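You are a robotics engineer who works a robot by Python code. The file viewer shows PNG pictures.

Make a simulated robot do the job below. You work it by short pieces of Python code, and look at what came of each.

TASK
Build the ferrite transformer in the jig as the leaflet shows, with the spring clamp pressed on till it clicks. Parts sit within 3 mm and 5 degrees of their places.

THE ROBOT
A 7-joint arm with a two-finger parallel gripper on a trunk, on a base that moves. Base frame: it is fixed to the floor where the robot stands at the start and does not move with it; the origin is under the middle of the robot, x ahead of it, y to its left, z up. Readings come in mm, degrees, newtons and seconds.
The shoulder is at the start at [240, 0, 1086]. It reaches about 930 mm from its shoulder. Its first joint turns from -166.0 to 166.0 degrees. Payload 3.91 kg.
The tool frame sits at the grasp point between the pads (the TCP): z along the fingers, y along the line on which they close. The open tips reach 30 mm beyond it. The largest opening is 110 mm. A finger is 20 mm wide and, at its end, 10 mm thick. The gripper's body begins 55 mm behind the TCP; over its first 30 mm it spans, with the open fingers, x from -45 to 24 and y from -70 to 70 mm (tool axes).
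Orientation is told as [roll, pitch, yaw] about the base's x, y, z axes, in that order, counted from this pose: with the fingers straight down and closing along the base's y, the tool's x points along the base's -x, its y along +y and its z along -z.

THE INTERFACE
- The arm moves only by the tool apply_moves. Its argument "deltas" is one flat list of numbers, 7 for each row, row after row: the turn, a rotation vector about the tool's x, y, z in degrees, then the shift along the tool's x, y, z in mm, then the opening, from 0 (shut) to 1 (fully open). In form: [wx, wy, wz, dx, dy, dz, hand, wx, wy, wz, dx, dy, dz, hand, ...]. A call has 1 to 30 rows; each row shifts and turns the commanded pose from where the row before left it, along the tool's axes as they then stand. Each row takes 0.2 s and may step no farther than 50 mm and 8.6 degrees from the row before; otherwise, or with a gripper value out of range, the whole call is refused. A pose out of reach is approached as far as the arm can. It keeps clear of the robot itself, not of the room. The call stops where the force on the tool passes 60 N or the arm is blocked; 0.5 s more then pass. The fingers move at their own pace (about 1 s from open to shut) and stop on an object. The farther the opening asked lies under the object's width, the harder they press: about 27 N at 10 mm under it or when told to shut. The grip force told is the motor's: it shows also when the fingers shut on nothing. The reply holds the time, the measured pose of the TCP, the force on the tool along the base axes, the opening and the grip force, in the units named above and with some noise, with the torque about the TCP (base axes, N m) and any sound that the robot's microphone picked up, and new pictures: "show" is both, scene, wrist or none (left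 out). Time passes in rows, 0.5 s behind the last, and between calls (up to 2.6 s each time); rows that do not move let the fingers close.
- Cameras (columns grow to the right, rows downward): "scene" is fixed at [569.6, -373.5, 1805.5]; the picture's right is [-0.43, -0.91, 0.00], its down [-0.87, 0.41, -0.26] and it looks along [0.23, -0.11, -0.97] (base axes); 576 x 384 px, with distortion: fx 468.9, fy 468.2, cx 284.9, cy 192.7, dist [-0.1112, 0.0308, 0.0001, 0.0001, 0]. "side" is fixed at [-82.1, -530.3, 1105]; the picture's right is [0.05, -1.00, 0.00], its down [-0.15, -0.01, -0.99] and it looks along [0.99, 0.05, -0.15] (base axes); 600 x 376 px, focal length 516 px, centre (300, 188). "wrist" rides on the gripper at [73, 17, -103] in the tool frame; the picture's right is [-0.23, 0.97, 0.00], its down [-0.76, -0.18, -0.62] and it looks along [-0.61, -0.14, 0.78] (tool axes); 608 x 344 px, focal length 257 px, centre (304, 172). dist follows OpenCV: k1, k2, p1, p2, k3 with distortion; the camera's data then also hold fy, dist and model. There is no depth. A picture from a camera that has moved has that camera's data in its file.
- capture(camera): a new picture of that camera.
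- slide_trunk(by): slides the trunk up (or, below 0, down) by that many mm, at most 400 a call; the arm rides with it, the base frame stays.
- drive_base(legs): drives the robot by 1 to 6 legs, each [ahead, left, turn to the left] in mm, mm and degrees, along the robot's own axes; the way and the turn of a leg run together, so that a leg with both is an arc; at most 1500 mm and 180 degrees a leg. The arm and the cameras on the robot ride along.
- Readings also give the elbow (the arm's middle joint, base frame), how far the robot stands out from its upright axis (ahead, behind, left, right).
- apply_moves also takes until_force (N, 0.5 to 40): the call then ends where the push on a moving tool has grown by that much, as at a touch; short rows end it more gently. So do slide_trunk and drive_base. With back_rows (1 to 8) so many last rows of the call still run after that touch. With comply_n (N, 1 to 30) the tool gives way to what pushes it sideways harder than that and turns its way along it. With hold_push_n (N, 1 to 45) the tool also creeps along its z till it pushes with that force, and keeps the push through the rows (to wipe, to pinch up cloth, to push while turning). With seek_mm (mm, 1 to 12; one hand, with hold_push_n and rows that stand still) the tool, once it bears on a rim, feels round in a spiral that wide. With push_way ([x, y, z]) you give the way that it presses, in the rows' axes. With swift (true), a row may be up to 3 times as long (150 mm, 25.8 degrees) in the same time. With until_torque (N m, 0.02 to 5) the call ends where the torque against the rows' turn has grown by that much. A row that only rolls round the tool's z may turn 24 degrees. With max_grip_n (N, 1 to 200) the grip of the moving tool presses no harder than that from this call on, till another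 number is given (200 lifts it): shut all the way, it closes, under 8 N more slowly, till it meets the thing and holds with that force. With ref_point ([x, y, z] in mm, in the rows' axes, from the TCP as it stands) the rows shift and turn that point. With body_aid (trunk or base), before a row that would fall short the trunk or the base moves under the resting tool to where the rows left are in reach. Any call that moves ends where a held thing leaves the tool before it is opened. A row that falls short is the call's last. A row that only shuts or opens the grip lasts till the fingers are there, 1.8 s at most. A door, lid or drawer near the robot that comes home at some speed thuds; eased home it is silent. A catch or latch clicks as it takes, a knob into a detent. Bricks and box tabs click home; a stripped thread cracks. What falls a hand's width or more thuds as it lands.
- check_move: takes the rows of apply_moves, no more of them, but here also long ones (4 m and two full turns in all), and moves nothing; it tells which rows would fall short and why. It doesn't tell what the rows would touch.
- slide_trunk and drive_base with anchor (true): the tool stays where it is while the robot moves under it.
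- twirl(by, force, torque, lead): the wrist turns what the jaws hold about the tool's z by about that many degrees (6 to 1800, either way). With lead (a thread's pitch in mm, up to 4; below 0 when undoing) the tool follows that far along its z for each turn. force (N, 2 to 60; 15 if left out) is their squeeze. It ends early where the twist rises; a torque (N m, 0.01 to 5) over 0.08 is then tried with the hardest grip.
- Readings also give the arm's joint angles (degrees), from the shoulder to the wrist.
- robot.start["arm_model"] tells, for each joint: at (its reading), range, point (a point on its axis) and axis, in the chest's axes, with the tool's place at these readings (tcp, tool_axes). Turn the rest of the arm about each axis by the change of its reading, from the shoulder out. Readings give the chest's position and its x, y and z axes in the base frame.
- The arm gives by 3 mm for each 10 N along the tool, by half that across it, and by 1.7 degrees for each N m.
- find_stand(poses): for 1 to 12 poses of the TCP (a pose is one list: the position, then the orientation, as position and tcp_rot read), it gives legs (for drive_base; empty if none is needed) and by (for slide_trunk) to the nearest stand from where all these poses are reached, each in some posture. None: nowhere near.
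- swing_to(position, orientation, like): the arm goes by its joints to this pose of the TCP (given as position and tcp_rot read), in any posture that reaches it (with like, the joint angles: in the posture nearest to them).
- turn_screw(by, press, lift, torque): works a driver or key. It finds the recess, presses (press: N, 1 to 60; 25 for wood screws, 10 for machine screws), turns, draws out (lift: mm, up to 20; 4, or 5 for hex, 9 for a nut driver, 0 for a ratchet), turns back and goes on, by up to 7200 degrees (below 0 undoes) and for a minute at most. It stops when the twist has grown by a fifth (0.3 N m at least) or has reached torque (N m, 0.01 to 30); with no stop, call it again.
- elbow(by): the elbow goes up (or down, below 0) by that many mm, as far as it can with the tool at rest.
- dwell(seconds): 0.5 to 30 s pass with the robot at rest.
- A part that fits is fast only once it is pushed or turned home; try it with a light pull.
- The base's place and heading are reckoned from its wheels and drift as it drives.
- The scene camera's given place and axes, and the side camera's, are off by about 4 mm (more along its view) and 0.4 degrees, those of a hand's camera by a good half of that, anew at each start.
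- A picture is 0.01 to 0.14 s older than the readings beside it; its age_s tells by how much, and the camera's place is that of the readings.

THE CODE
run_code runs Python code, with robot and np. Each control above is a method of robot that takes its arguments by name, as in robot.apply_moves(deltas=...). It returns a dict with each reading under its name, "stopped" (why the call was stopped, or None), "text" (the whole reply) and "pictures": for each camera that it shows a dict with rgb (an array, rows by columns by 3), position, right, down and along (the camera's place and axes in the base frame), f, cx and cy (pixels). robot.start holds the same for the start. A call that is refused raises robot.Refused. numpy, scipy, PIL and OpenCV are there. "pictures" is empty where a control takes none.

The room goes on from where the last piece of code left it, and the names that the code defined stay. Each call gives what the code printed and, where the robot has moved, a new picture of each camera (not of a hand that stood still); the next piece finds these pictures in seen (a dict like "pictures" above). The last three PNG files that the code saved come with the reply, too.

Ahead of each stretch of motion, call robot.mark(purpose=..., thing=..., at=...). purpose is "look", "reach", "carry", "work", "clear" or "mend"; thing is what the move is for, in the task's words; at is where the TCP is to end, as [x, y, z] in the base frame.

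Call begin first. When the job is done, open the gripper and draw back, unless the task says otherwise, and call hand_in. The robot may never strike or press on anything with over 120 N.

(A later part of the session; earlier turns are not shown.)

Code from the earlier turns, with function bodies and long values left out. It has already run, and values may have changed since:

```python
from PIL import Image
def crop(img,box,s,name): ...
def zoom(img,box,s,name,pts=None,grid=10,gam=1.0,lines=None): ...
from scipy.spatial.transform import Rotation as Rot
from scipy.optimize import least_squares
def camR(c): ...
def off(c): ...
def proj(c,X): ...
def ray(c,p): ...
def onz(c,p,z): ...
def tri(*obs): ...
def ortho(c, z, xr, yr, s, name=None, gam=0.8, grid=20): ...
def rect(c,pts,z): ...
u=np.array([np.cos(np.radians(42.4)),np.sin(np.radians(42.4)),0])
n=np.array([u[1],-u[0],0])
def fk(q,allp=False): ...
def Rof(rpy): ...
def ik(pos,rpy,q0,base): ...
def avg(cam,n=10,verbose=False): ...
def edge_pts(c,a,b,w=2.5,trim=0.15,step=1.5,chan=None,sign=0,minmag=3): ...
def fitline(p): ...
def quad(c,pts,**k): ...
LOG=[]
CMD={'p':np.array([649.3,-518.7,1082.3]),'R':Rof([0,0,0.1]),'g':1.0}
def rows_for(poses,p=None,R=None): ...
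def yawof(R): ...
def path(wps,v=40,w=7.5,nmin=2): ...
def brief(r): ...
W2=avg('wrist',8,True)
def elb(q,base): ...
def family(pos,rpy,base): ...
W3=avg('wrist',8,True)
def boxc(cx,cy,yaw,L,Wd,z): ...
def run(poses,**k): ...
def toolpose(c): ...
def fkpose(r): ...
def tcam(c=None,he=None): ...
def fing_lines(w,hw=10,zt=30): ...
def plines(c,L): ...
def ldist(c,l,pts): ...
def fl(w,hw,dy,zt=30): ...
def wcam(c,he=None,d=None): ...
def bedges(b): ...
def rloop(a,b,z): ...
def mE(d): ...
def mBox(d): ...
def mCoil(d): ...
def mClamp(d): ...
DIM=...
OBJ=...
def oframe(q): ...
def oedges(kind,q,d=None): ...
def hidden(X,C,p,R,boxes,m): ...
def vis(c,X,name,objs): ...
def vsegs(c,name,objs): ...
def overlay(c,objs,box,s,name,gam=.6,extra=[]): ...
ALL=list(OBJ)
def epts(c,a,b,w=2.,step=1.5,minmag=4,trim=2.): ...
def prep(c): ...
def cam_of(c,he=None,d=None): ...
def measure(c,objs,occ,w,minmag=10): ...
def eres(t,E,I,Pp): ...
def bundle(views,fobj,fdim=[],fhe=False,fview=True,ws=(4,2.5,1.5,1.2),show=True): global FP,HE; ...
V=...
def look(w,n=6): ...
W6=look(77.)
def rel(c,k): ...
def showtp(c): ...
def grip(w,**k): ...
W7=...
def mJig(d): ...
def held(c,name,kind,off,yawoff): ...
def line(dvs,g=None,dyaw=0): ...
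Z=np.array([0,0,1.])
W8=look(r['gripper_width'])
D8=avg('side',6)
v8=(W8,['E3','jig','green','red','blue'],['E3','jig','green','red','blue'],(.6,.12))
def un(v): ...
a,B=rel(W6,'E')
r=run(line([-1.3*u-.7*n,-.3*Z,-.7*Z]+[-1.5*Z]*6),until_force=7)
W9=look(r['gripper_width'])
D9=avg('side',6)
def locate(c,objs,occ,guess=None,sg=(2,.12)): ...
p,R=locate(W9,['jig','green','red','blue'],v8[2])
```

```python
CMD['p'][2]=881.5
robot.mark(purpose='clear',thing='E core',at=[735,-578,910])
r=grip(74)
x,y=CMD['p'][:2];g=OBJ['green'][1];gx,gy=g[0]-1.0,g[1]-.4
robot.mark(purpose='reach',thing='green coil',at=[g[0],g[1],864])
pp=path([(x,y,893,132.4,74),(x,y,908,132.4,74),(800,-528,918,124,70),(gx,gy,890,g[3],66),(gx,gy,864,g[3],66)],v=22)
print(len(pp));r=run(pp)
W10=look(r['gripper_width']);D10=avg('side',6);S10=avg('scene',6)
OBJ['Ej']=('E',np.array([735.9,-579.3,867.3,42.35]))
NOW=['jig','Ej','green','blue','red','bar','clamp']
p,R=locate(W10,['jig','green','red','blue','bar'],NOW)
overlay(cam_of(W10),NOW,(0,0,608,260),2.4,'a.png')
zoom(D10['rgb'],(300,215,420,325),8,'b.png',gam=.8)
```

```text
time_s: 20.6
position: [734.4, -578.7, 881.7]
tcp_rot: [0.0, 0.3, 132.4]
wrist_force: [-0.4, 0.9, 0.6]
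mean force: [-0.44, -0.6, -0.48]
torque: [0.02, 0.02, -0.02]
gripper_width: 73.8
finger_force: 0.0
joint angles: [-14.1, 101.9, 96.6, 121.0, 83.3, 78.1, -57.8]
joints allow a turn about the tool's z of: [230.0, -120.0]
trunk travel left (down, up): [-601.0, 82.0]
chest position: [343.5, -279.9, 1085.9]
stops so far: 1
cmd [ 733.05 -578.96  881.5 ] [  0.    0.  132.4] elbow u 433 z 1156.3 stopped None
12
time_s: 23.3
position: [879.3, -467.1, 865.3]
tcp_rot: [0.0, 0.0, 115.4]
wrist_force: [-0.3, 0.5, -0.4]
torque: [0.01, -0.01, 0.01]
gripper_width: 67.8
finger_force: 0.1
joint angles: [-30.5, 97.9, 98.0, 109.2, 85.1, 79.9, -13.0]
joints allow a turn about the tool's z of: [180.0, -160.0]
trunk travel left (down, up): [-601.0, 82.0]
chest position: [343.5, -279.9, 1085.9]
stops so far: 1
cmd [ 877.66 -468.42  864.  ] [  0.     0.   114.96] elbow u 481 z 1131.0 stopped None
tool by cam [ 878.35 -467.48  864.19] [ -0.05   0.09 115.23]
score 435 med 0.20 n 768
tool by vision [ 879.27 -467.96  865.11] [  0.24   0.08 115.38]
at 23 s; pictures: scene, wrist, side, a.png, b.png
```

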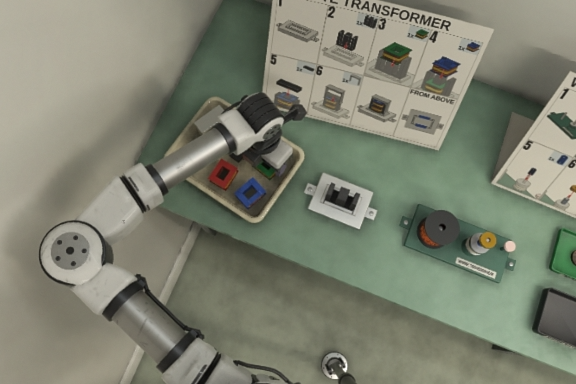

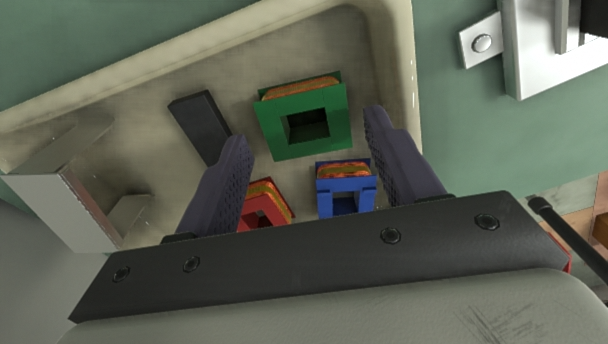

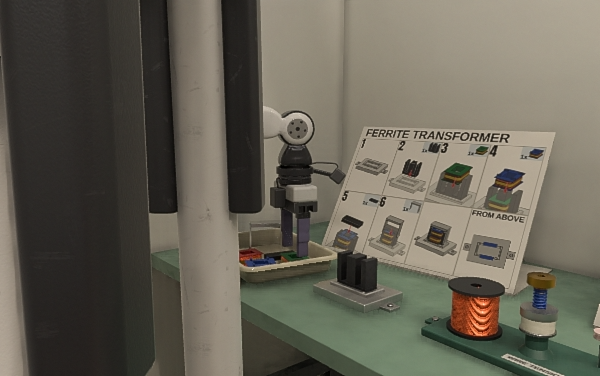

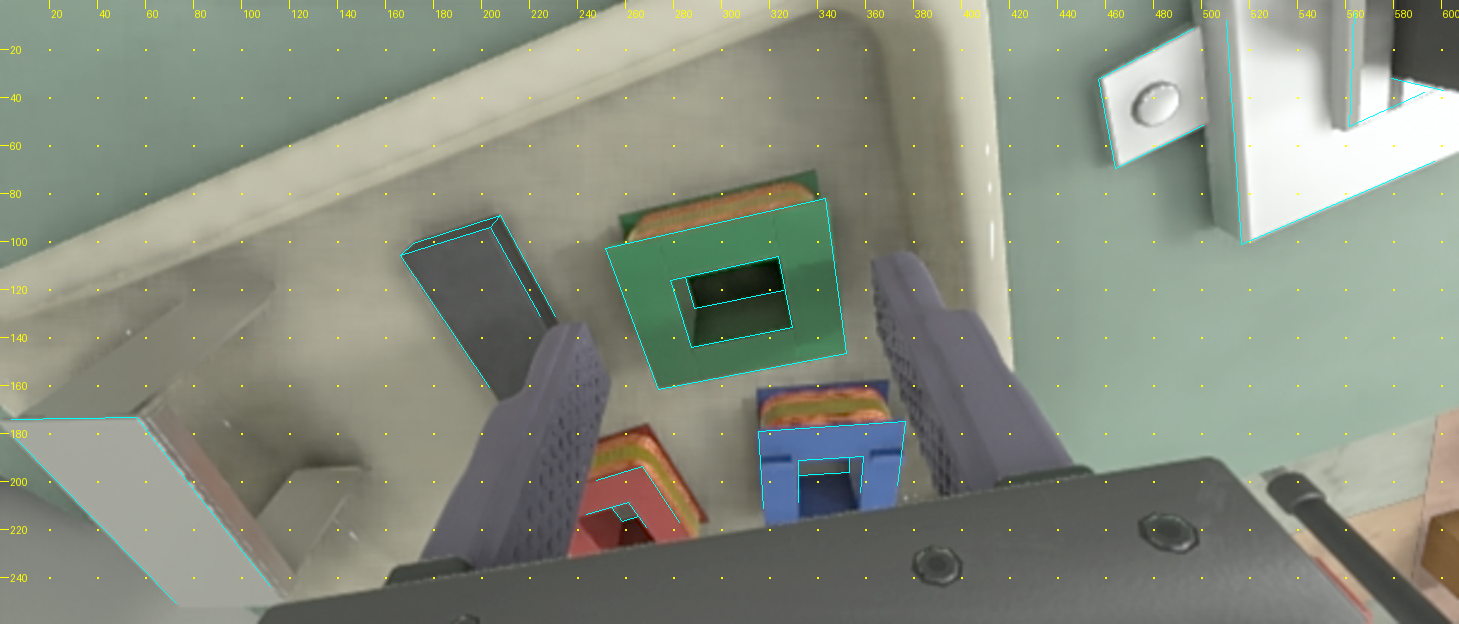

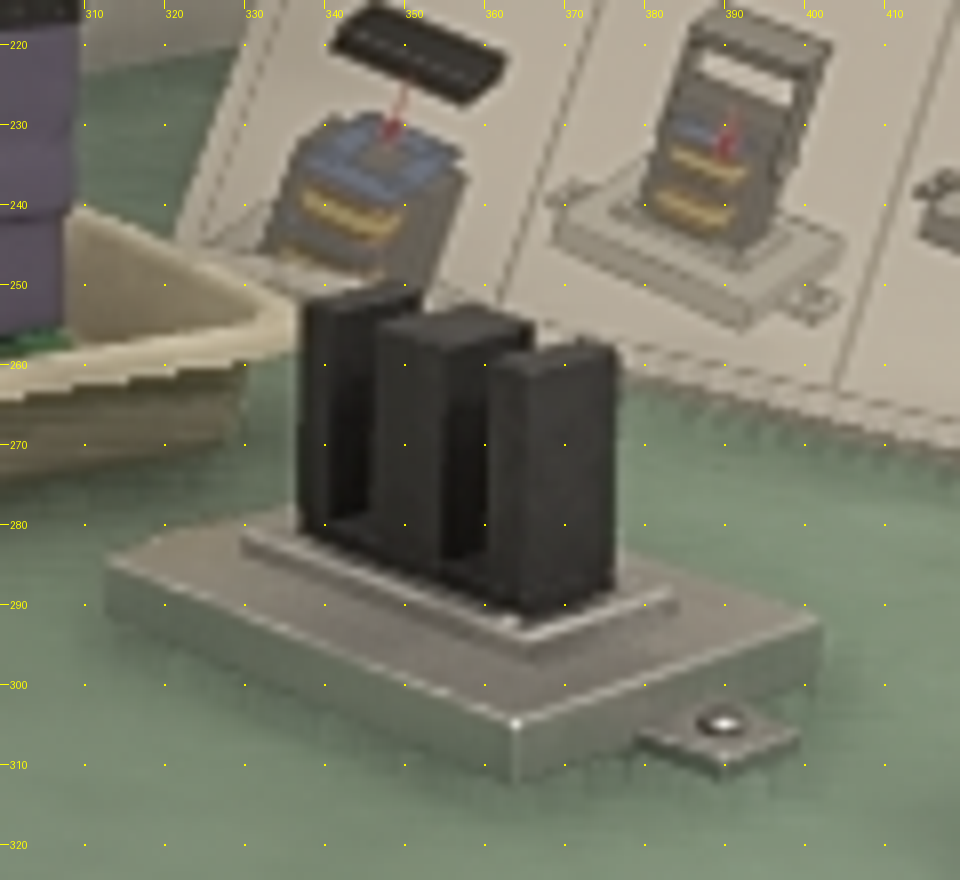

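```python
v10=(W10,['jig','green','red','blue','bar','clamp'],NOW,(.6,.12));V.append(v10)
bundle(V,ALL+['E2'],list(DIM),True,ws=(1.5,1.2))
p,R=showtp(W10);a,B=rel(W10,'green');print(a,np.degrees(np.arctan2(B[1,0],-B[0,0])))
g=OBJ['green'][1];tgt=np.r_[g[:2],g[2]+11.5];dv=tgt-p;dy=g[3]-yawof(R)[2];print(dv,dy)
assert np.linalg.norm(dv[:2])<3 and abs(dy)<2
robot.mark(purpose='reach',thing='green coil',at=list(tgt))
q=CMD['p']+dv;yw=yawof(CMD['R'])[2]+dy
r=run(path([(q[0],q[1],q[2]+12,yw,66),(*q,yw,66)],v=10))
W11=look(r['gripper_width']);p,R=locate(W11,['green','blue','bar','jig'],NOW);print(rel(W11,'green')[0])
```

```text
n 7024 med 0.16
jig [ 735.78 -579.58  812.54   42.34] +- [0.37 0.38 0.7  0.1 ]
E [ 947.51 -345.95  856.54  127.66] +- [0.5  0.44 0.81 0.15]
bar [ 939.4  -435.2   811.26  118.99] +- [0.39 0.36 0.74 0.15]
green [ 878.3  -468.16  824.4   114.85] +- [0.33 0.33 0.69 0.22]
blue [ 833.15 -408.22  824.48   16.6 ] +- [0.33 0.35 0.7  0.29]
red [ 897.56 -371.71  824.36   33.92] +- [0.36 0.39 0.72 0.19]
clamp [1011.51 -396.1   861.49  103.4 ] +- [0.55 0.43 0.69 0.27]
E2 [ 736.48 -580.02  876.7    42.35   -0.71   -0.29] +- [0.41 0.48 0.85 0.19 0.26 0.16]
dim E [64.85 26.82 53.86 20.04  9.97  8.98] +- [0.29 0.15 0.33 0.12 0.07 0.31]
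dim bar [64.59 27.01  8.56] +- [0.18 0.1  0.24]
dim coil [43.93 53.9  20.47 27.57 21.61] +- [0.12 0.13 0.12 0.11 0.26]
dim jig [119.15  89.15 163.5   23.44   8.06  80.23  43.14   4.89] +- [0.24 0.19 0.39 0.15 0.21 0.24 0.16 0.15]
dim clamp [68.99 31.73] +- [0.24 0.21]
HE [ 2.21 -0.09  0.93 -0.18  0.18  0.16] [9.81 0.98] +- [0.34 0.21 0.55 0.06 0.07 0.09 0.1  0.17]
views
  [ 1.13  1.18  0.01 -0.02 -0.07 -0.  ]
  [ 0.91  0.52 -0.11 -0.03 -0.11  0.05]
  [ 0.07 -0.28  0.29 -0.02  0.01 -0.  ]
  [ 0.47 -0.39 -0.43 -0.    0.   -0.06]
  [-0.88  0.69  0.11 -0.07  0.04  0.05]
  [-0.28  0.23 -0.7  -0.07 -0.05 -0.11]
  [ 0.45 -0.4   0.88 -0.01  0.05  0.06]
tool by vision [ 878.79 -467.88  865.07] [  0.     0.08 115.29]
[-0.01  0.56 40.67] -0.4383198760631554
[ -0.49  -0.28 -29.17] -0.4383214412382159
time_s: 24.5
position: [878.2, -467.8, 835.9]
tcp_rot: [-0.4, 0.4, 114.8]
wrist_force: [0.7, -0.2, 0.2]
torque: [0.0, 0.04, 0.02]
gripper_width: 67.8
finger_force: 0.1
joint angles: [-30.1, 95.9, 100.9, 109.3, 88.4, 77.5, -13.2]
joints allow a turn about the tool's z of: [180.0, -160.0]
trunk travel left (down, up): [-601.0, 82.0]
chest position: [343.5, -279.9, 1085.9]
stops so far: 1
cmd [ 877.17 -468.7   834.83] [  0.     0.   114.52] elbow u 482 z 1116.0 stopped None
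tool by cam [ 877.05 -468.42  835.82] [ -0.37   0.46 114.76]
score 362 med 0.20 n 651
tool by vision [ 877.91 -468.13  835.46] [ -0.27   0.49 114.86]
[ 0.09 -0.29 11.06]
at 25 s; pictures: scene, wrist, side
```

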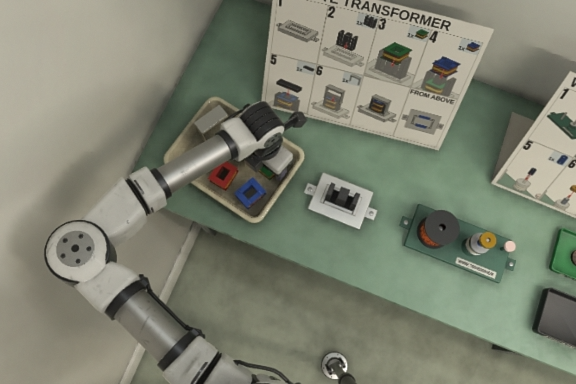

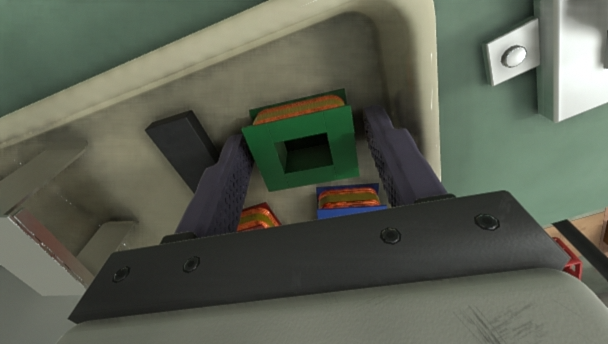

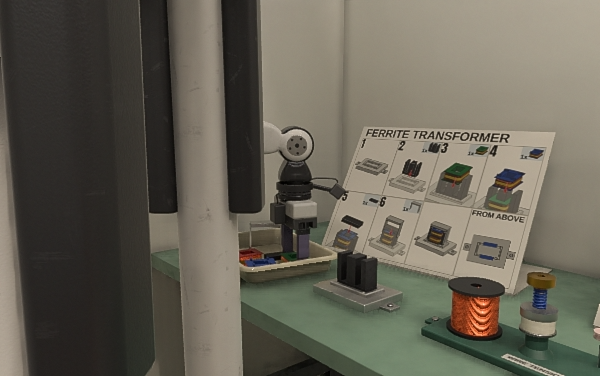

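```python
def tilt(pp,rx,ry,n0=0):
    N=len(pp);return [(p,Rot.from_rotvec(np.array([rx,ry,0])*min(1,(i+1)/(N*.6)),degrees=True).as_matrix()@R,g) for i,(p,R,g) in enumerate(pp)]
r=grip(45)
assert 49<r['gripper_width']<56
robot.mark(purpose='carry',thing='green coil',at=[735.6,-579.1,906])
x,y=CMD['p'][:2];yw=yawof(CMD['R'])[2];jx,jy=734.4,-579.9
pp=tilt(path([(x,y,850,yw,45),(x,y,878,yw,45),(840,-498,918,yw-22,45),(746,-571,930,46,45),(jx,jy,920,42.3,45),(jx,jy,906,42.3,45)],v=22),.3,0)
print(len(pp));r=run(pp)
W12=look(r['gripper_width']);D12=avg('side',6)
held(W12,'g2','coil',[0.1,0,11.06],0)
N12=['jig','Ej','g2','blue','red','bar','clamp']
overlay(cam_of(W12),N12,(160,0,460,230),4.4,'a.png')
zoom(D12['rgb'],(300,205,420,325),8,'b.png',gam=.8)
```

```text
time_s: 25.3
position: [878.4, -467.7, 836.1]
tcp_rot: [-0.4, 0.4, 114.8]
wrist_force: [-0.5, 1.4, 0.3]
mean force: [-0.17, 0.13, 0.17]
torque: [-0.01, -0.01, -0.02]
gripper_width: 53.4
finger_force: 23.7
joint angles: [-30.1, 95.9, 100.9, 109.3, 88.4, 77.5, -13.2]
joints allow a turn about the tool's z of: [180.0, -160.0]
trunk travel left (down, up): [-601.0, 82.0]
chest position: [343.5, -279.9, 1085.9]
stops so far: 1
cmd [ 877.17 -468.7   834.83] [  0.     0.   114.52] elbow u 482 z 1116.0 stopped None
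16
time_s: 28.9
position: [736.0, -579.1, 904.2]
tcp_rot: [-0.2, -0.4, 42.6]
wrist_force: [-0.2, -0.4, -0.8]
torque: [-0.03, 0.01, 0.01]
gripper_width: 53.4
finger_force: 24.0
joint angles: [-14.5, 98.6, 91.2, 120.5, 83.6, 85.0, 31.9]
joints allow a turn about the tool's z of: [140.0, -210.0]
trunk travel left (down, up): [-601.0, 82.0]
chest position: [342.5, -280.2, 1086.1]
stops so far: 1
cmd [ 734.4 -579.9  906. ] [ 0.22 -0.2  42.3 ] elbow u 439 z 1138.2 stopped None
tool by cam [ 736.69 -579.66  904.43] [-0.16 -0.3  42.61]
at 29 s; pictures: scene, wrist, side, a.png, b.png
```

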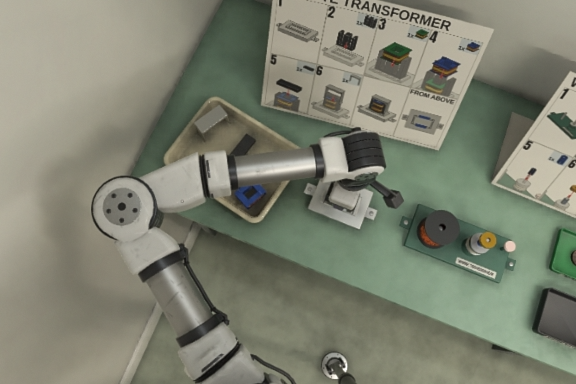

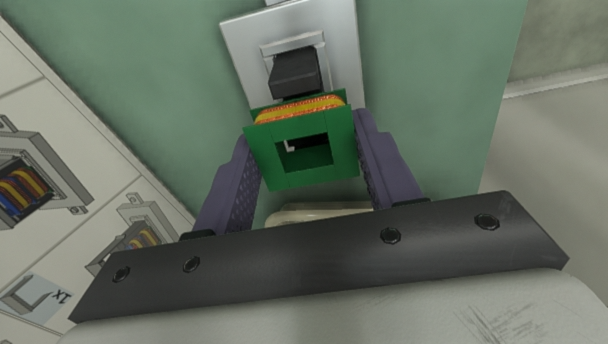

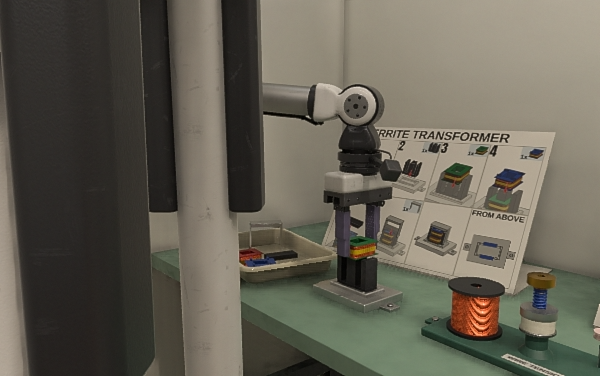

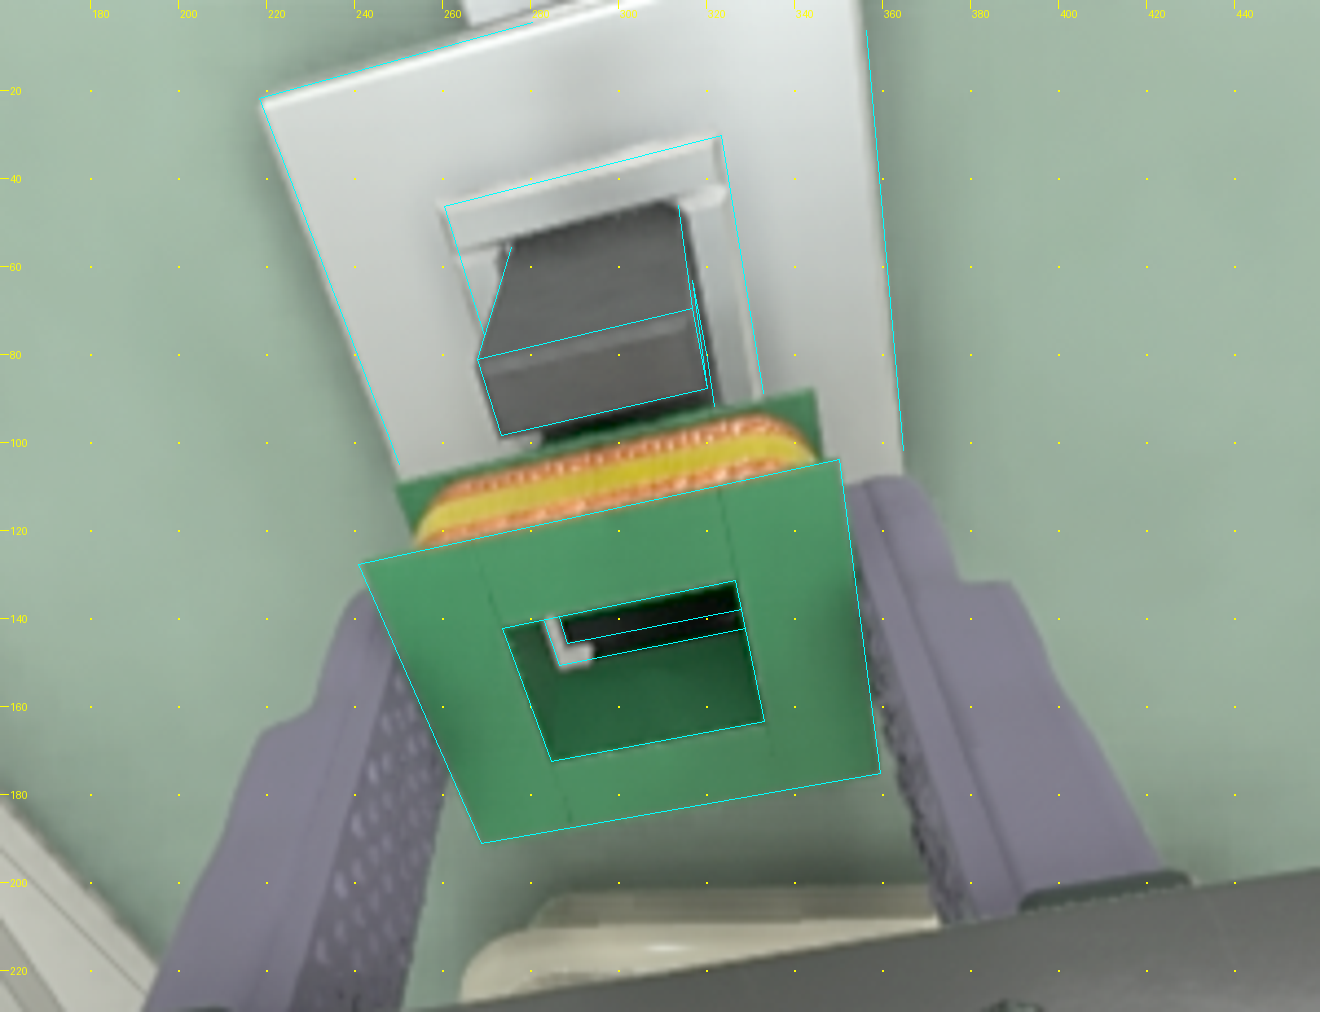

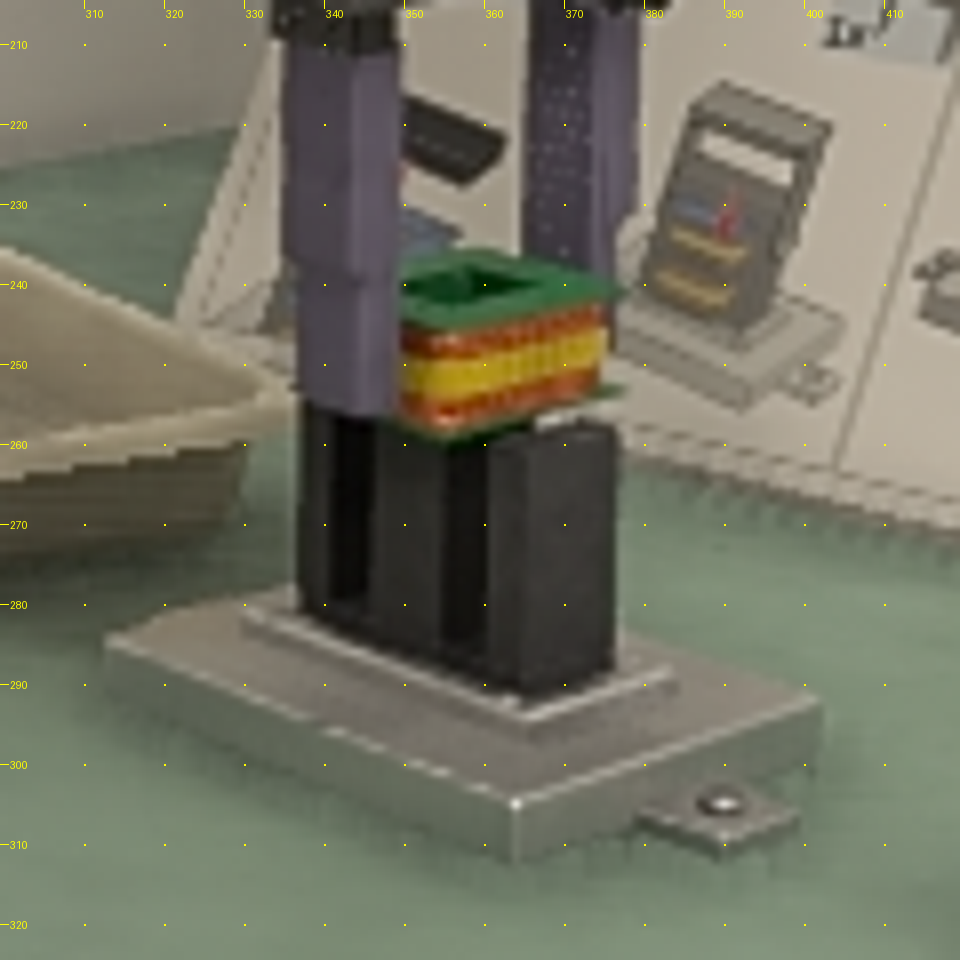

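```python
def fitobj(views,name,sig,ws=(2,1.5,1.2)):
    kind,q0=OBJ[name];q0=q0.copy()
    for w in ws:
        Ms=[(cam_of(c),measure(c,[name],oc,w).get(name)) for c,oc in views]
        def f(q):
            E=oedges(kind,q);e=np.concatenate([eres(t,E,*m) for t,m in Ms if m is not None])
            return np.r_[np.sign(e)*np.sqrt(np.log1p((e/.4)**2))*.4,(q-q0)/np.array(sig)]
        OBJ[name]=(kind,least_squares(f,OBJ[name][1]).x)
    print(name,OBJ[name][1])
p,R=locate(W12,['jig'],N12,sg=(.8,.1))
held(W12,'g2','coil',[0.1,0,11.06],0)
fitobj([(W12,N12)],'g2',[2,2,2,2,2,2])
OBJ['Ej']=('E',np.array([735.6,-579.0,867.3,42.35]))
fitobj([(W12,N12)],'Ej',[2,2,.3,.5])
def foot(name,H):
    p,R=oframe(OBJ[name][1]);return p+R@[0,0,-H]
print('rel',rel(W12,'g2')[0],'foot-E',un(foot('g2',21.6)-OBJ['Ej'][1][:3]))
a,B=rel(W11,'green');print('by pick',un(p+R@(np.array([a[0],0,a[2]])+B@[0,0,-21.6])-OBJ['Ej'][1][:3]))
overlay(cam_of(W12),N12,(230,35,370,200),7,'a.png')
zoom(W12['rgb'],(230,35,370,200),7,'b.png',gam=.5)
```

```text
score 126 med 0.20 n 240
tool by vision [ 736.01 -579.62  903.81] [-0.13 -0.3  42.62]
g2 [ 735.75 -579.83  893.07   42.75    0.25   -0.71]
Ej [ 735.58 -579.22  867.37   42.41]
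rel [ 0.39  0.04 10.74] foot-E [-0.02  0.47  4.1 ]
by pick [0.31 0.55 3.78]
at 29 s; pictures: a.png, b.png
```

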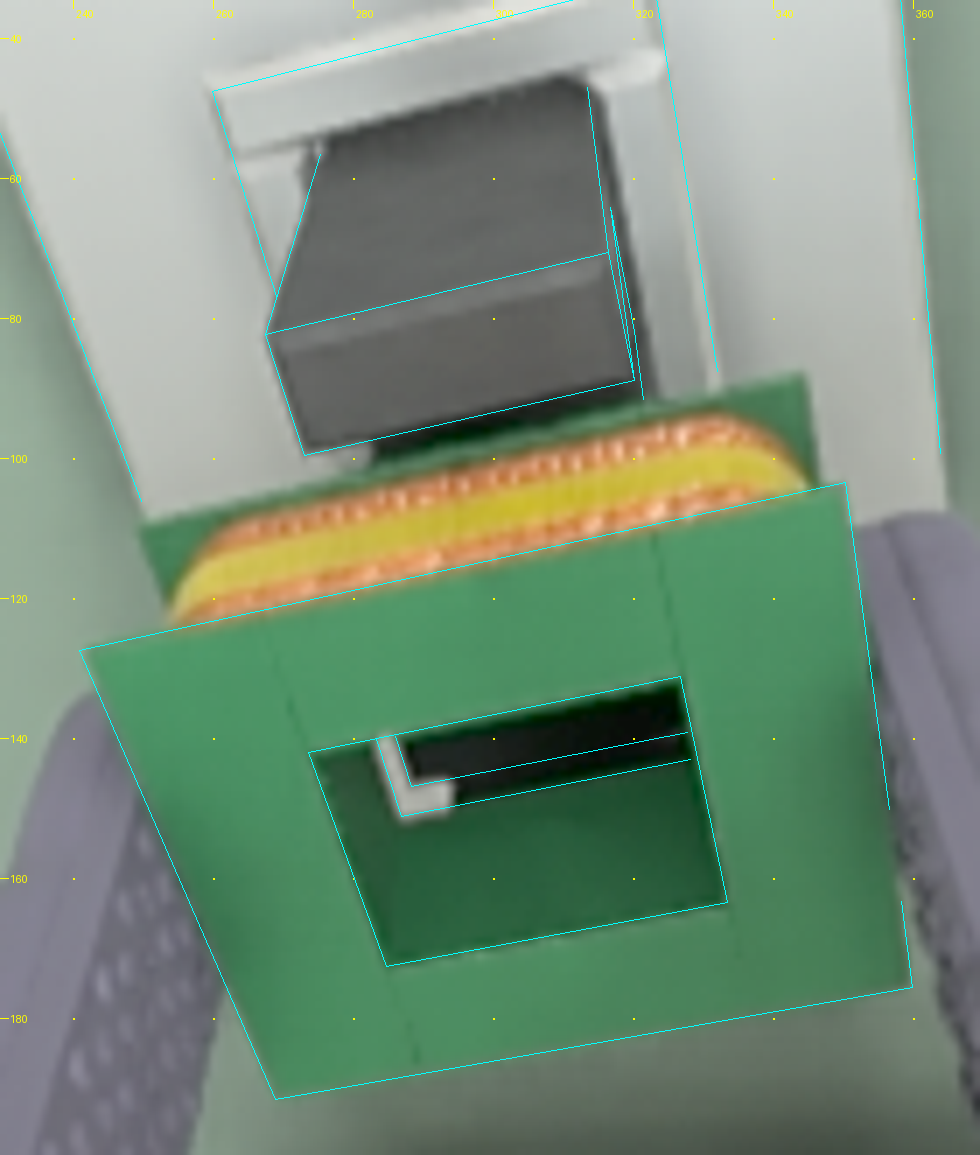

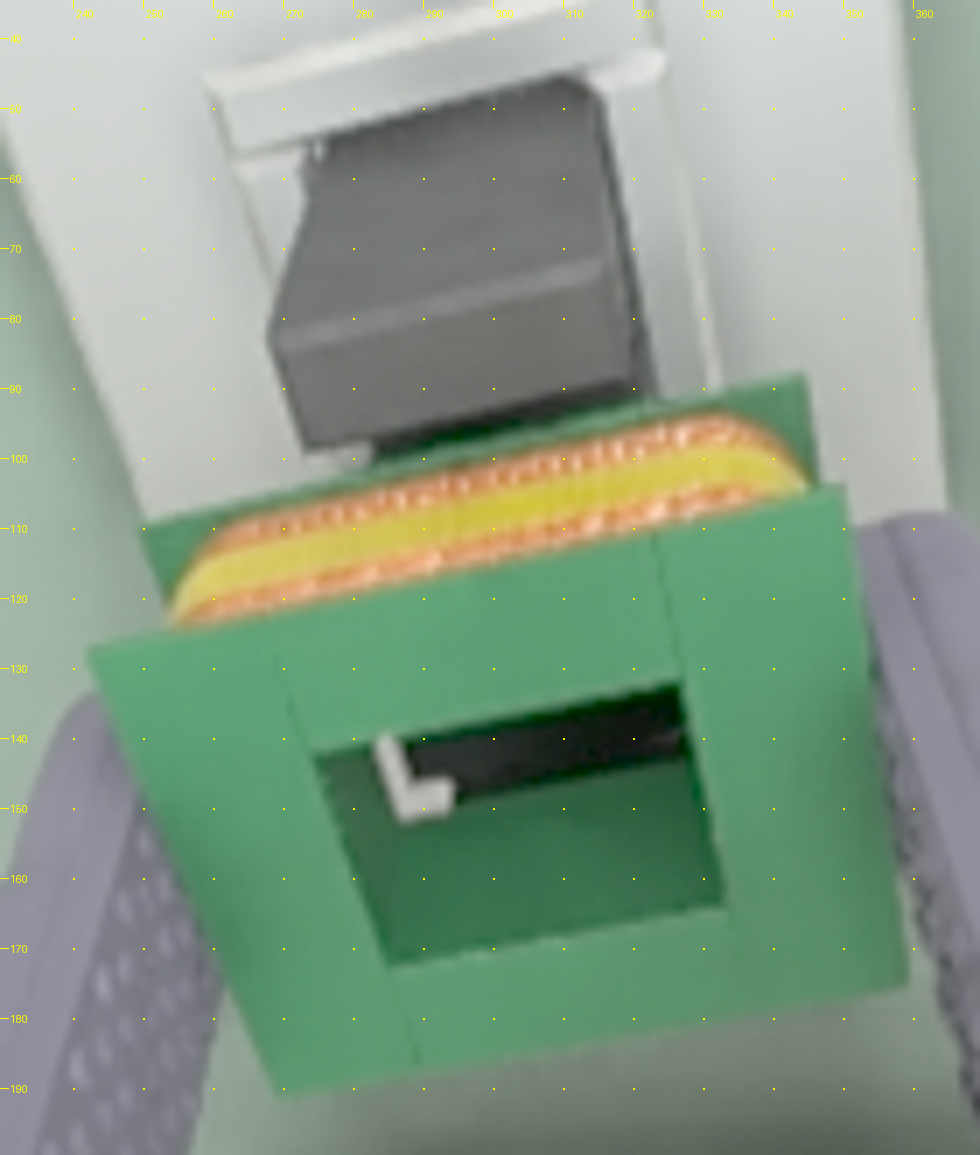

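```python
robot.mark(purpose='carry',thing='green coil',at=[735.6,-579.2,855])
z0=CMD['p'][2];dz0=906-904.1
r=run(line([-.4*u-.4*n-1*Z]+[-1.2*Z]*6+[-4.5*Z]*8+[-2*Z]*5),until_force=6)
if r['stopped']: CMD['p'][2]=r['position'][2]
W13=look(r['gripper_width']);D13=avg('side',6)
zoom(W13['rgb'],(200,20,400,210),5,'a.png',gam=.6,grid=20)
zoom(D13['rgb'],(300,205,420,325),8,'b.png',gam=.8)
```

```text
time_s: 33.5
position: [735.4, -578.2, 858.2]
tcp_rot: [-0.2, -0.4, 42.6]
wrist_force: [-0.1, -0.4, 1.3]
torque: [-0.06, -0.02, -0.01]
gripper_width: 53.4
finger_force: 23.0
joint angles: [-13.9, 95.5, 96.9, 120.6, 89.2, 81.5, 31.1]
joints allow a turn about the tool's z of: [140.0, -200.0]
trunk travel left (down, up): [-601.0, 81.0]
chest position: [342.4, -280.2, 1086.1]
stops so far: 1
stopped in row 20: the force on the tool changed by as much as was asked; the commanded pose now lies on the row's line, as far along as the tool got
cmd [ 733.83 -579.87  851.8 ] [ 0.22 -0.2  42.3 ] elbow u 440 z 1117.1 stopped stopped in row 20: the force on the tool changed by as much as was asked; the commanded pose now lies on the row's line, as far along as the tool got
tool by cam [ 735.65 -579.74  856.58] [-0.3  -0.3  42.62]
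at 33 s; pictures: scene, wrist, side, a.png, b.png
```

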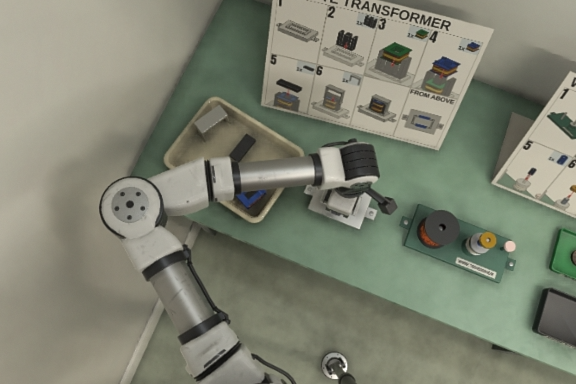

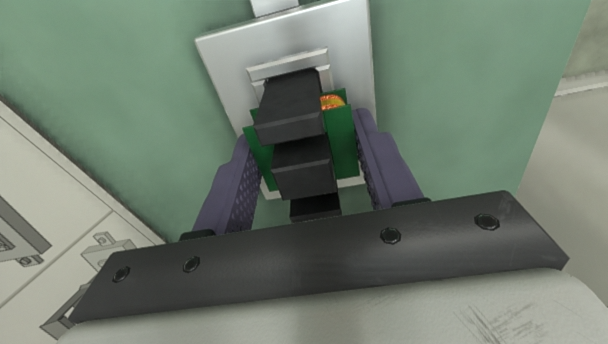

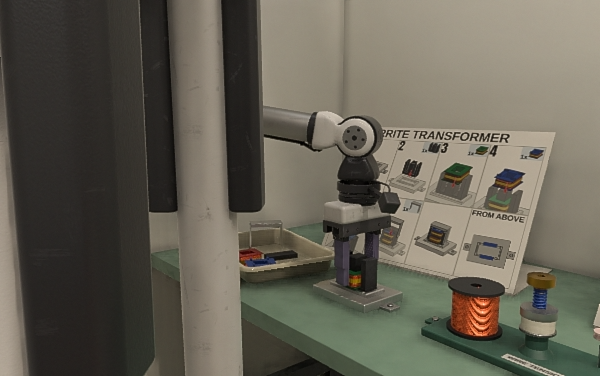

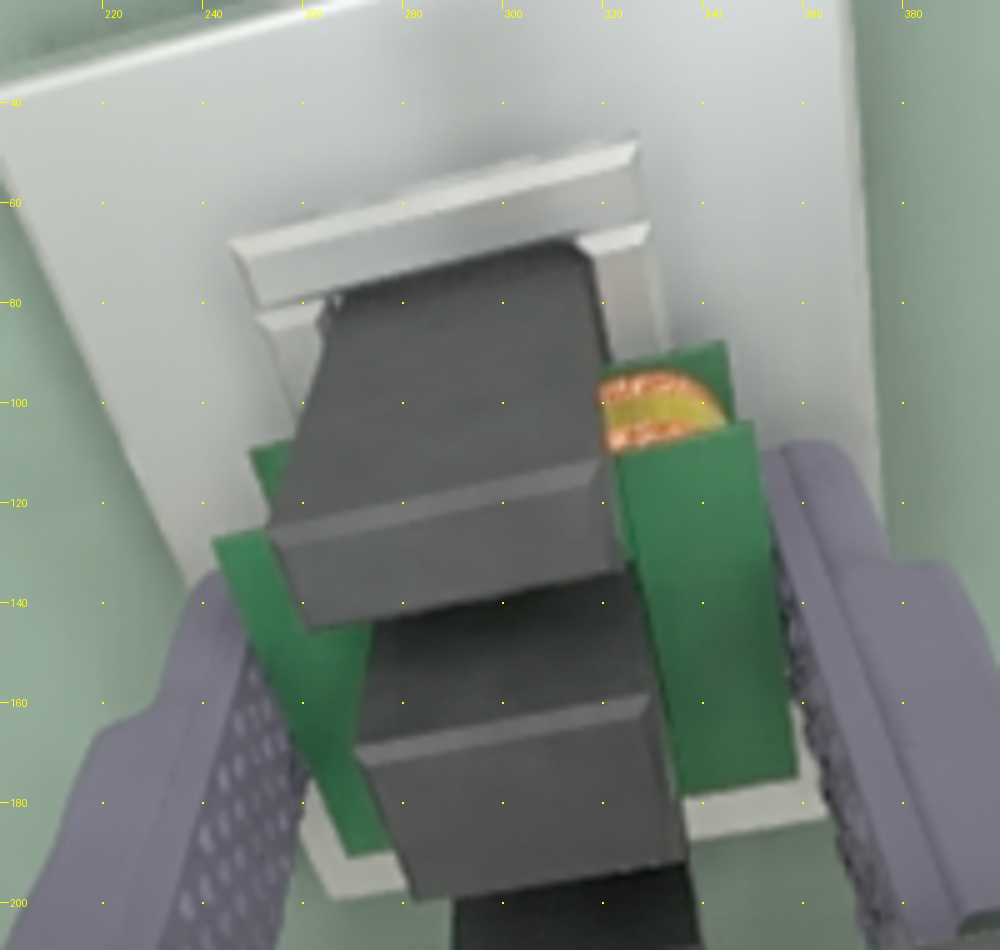

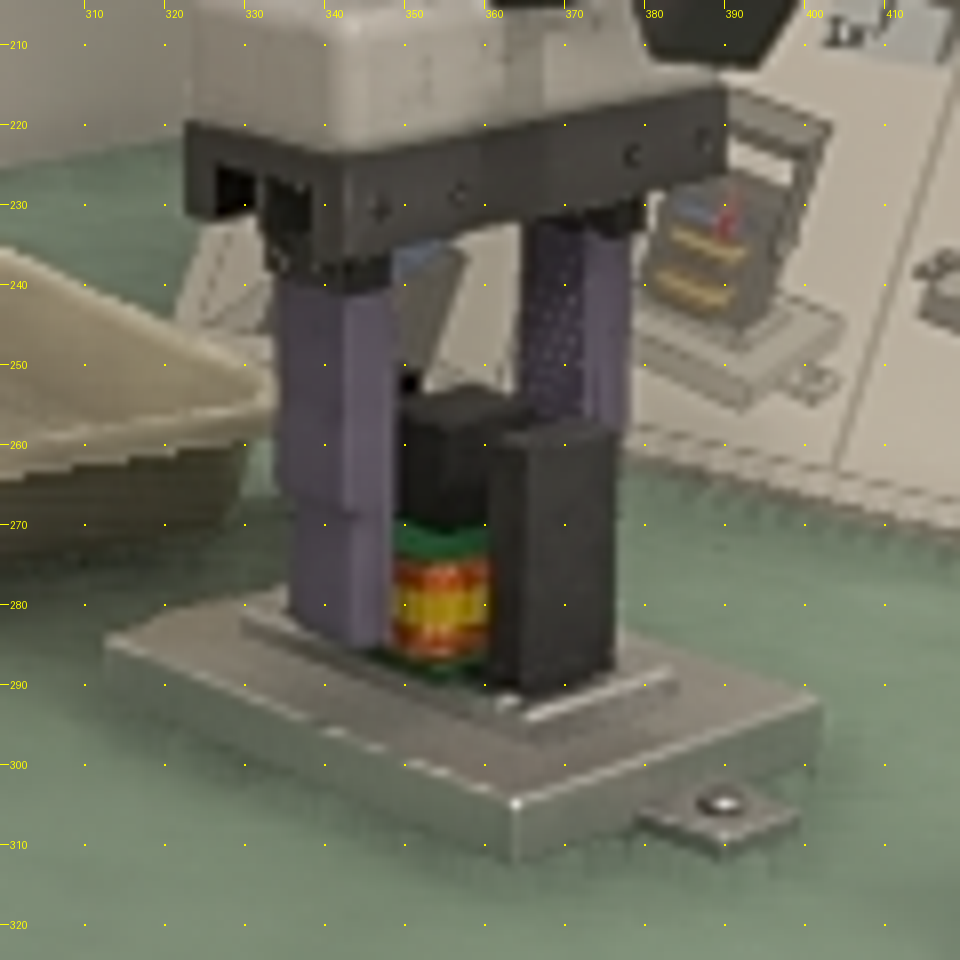

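```python
held(W13,'g2','coil',[0.3,0,10.8],0)
p,R=locate(W13,['jig','Ej'],N12,sg=(.8,.1));print('green top',p[2]-10.8)
b=OBJ['blue'][1]
ims=[ortho(cam_of(c),z,(780,900),(-450,-330),4,gam=.7) for z in (834,803) for c in (W2,W3,W7)]
I=Image.new('RGB',(1440,960))
for i,m in enumerate(ims): I.paste(m,(480*(i%3),480*(i//3)))
I.save('a.png')
zoom(W6['rgb'],(320,0,440,130),8,'b.png',gam=.9)
zoom(W2['rgb'],(320,10,450,125),9,'c.png',gam=.9)
```

```text
score 319 med 0.20 n 559
tool by vision [ 735.54 -579.04  856.35] [-0.25 -0.34 42.64]
green top 845.5549663683101
at 33 s; pictures: a.png, b.png, c.png
```

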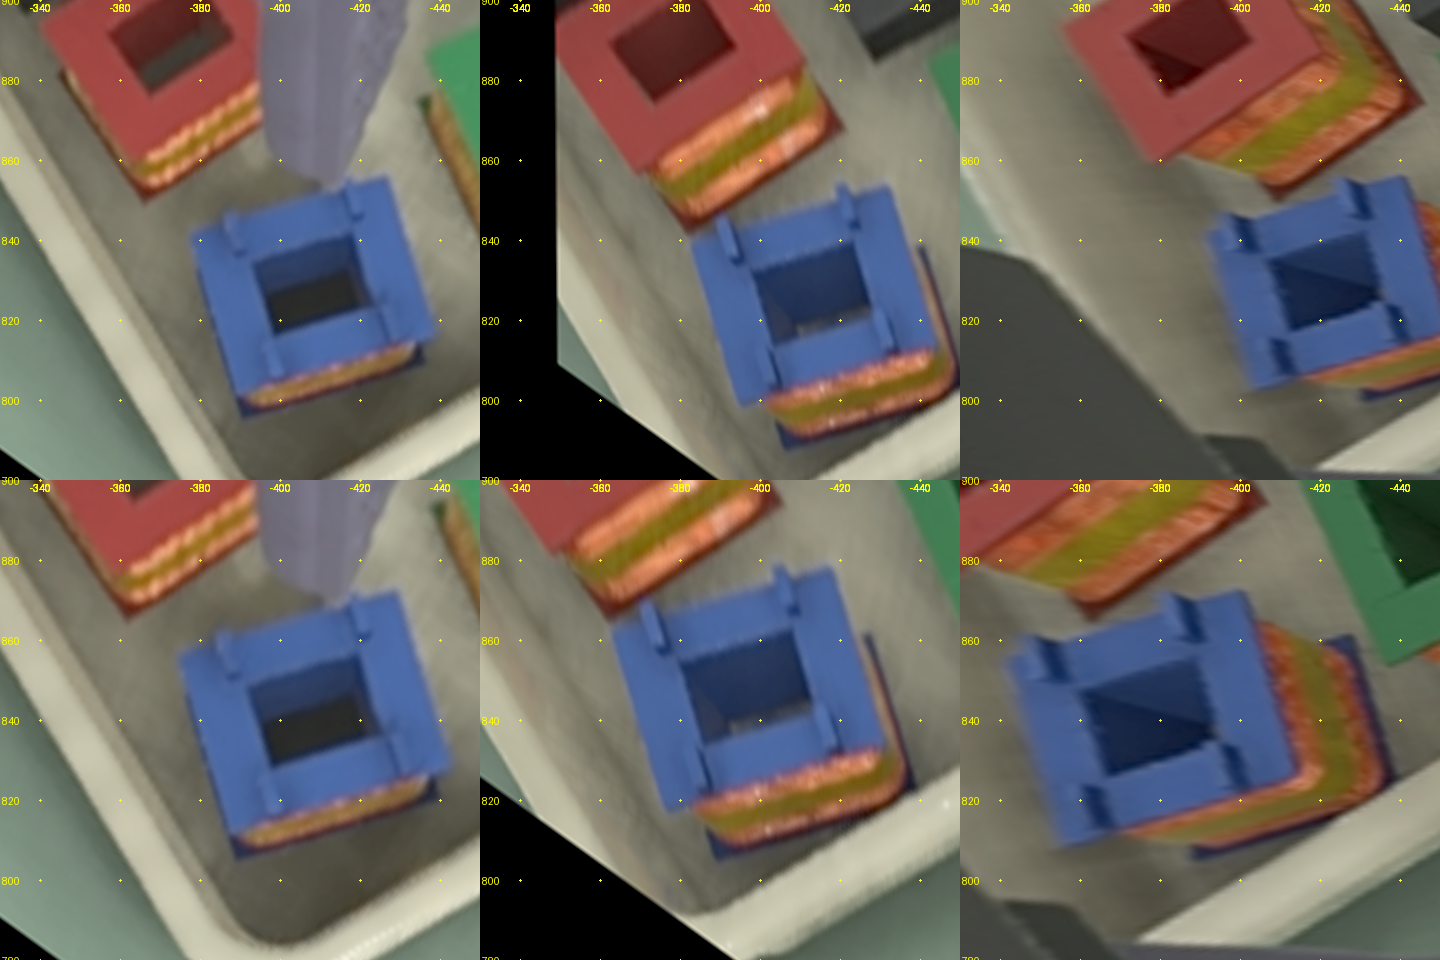

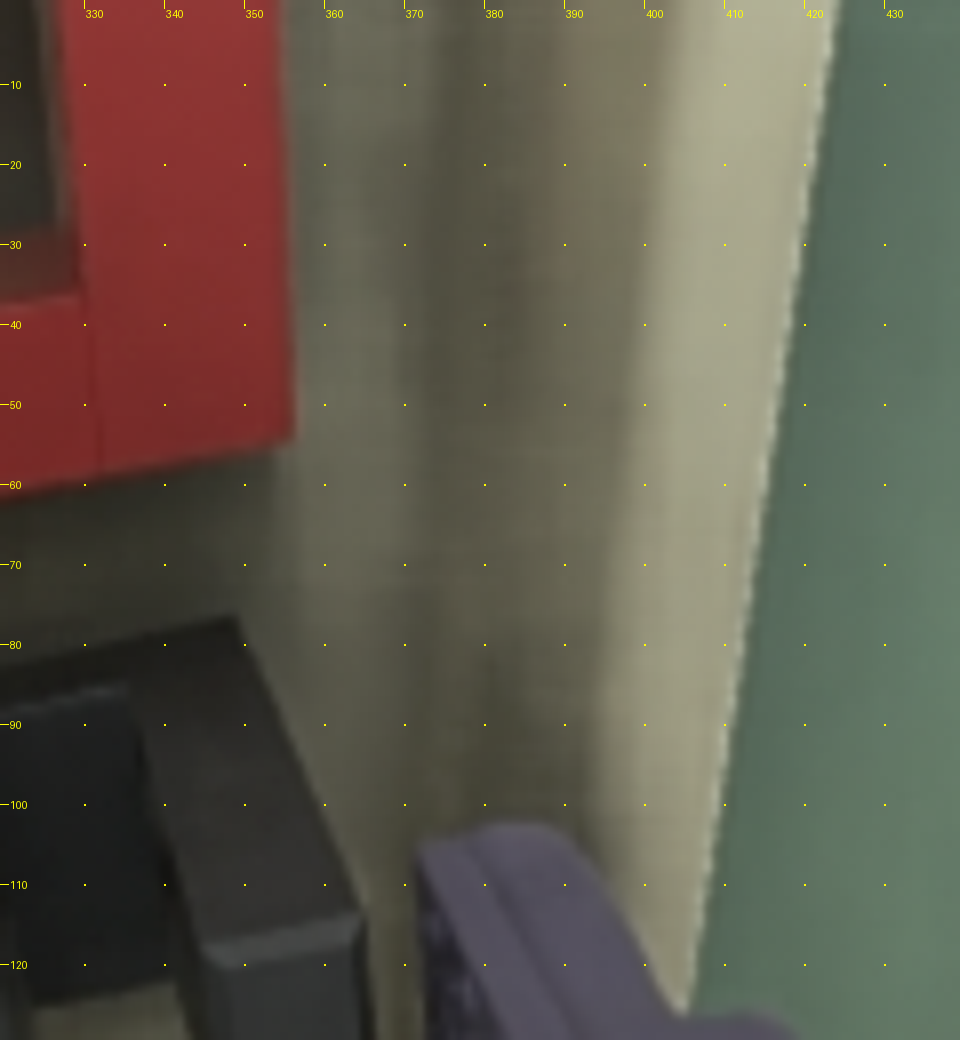

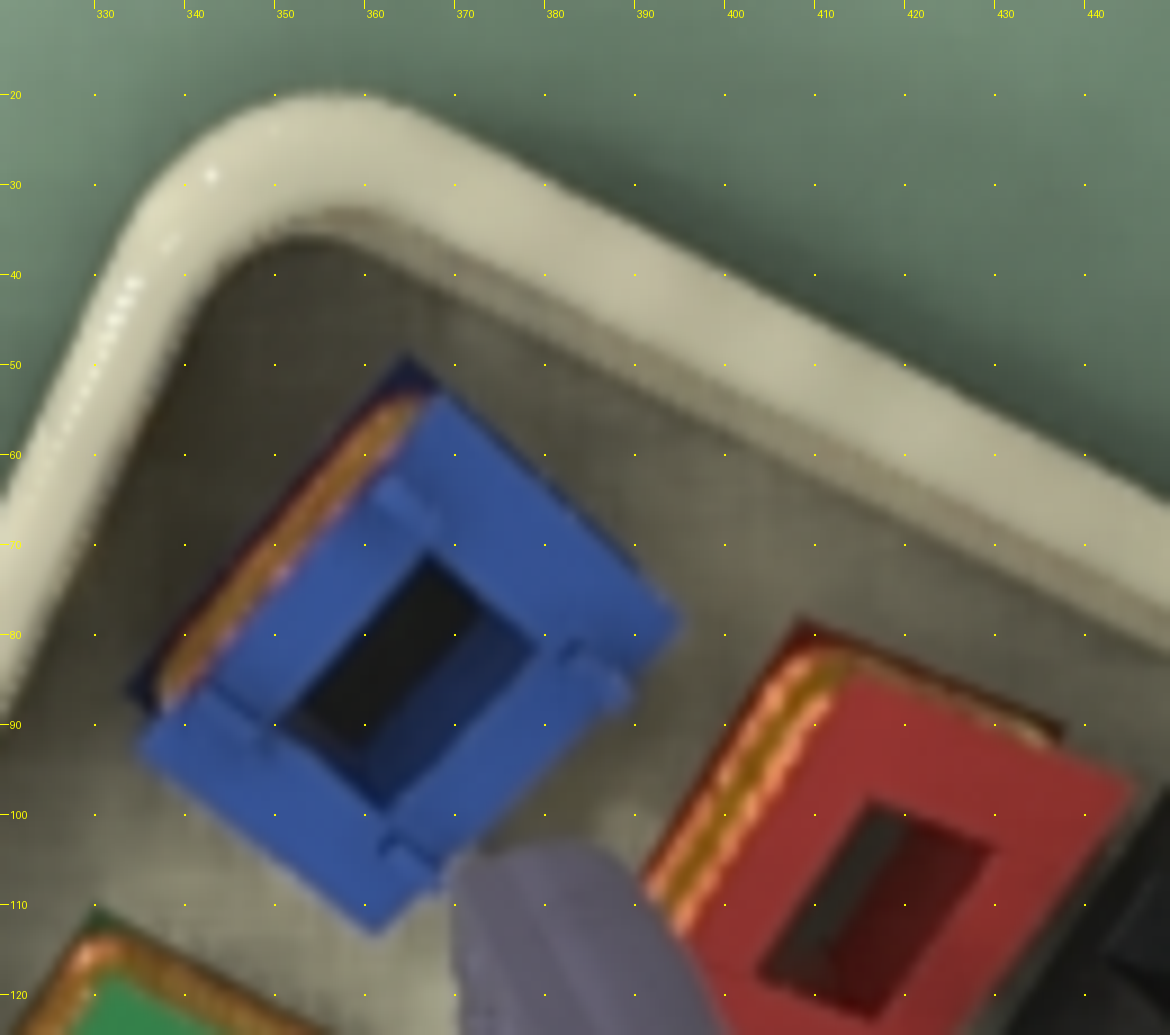

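```python
c=cam_of(W2);b=OBJ['blue'][1]
for nm,pts,z in [('floor',[(380,48.7),(440,77.5)],803.5),('rim in',[(380,43.7),(440,72.7)],832),('rim out',[(380,29.3),(440,61.3)],832)]:
    A,B=[onz(c,p,z) for p in pts];t=(B-A)/np.linalg.norm(B-A);m=np.array([-t[1],t[0],0]);print(nm,np.degrees(np.arctan2(m[1],m[0])).round(1),((A-b[:3])@m).round(1))
c=cam_of(W6)
for nm,p,z in [('floor',(373,10),803.5),('rim in',(403,10),832),('rim out',(422.5,10),832),('rim out',(422.5,10),828)]: print(nm,((onz(c,p,z)-b[:3])@m).round(1))
```

```text
floor 121.8 37.9
rim in 121.9 44.8
rim out 120.6 55.4
floor 39.0
rim in 46.4
rim out 55.4
rim out 56.9
at 33 s; pictures: none, as the robot has not moved
```

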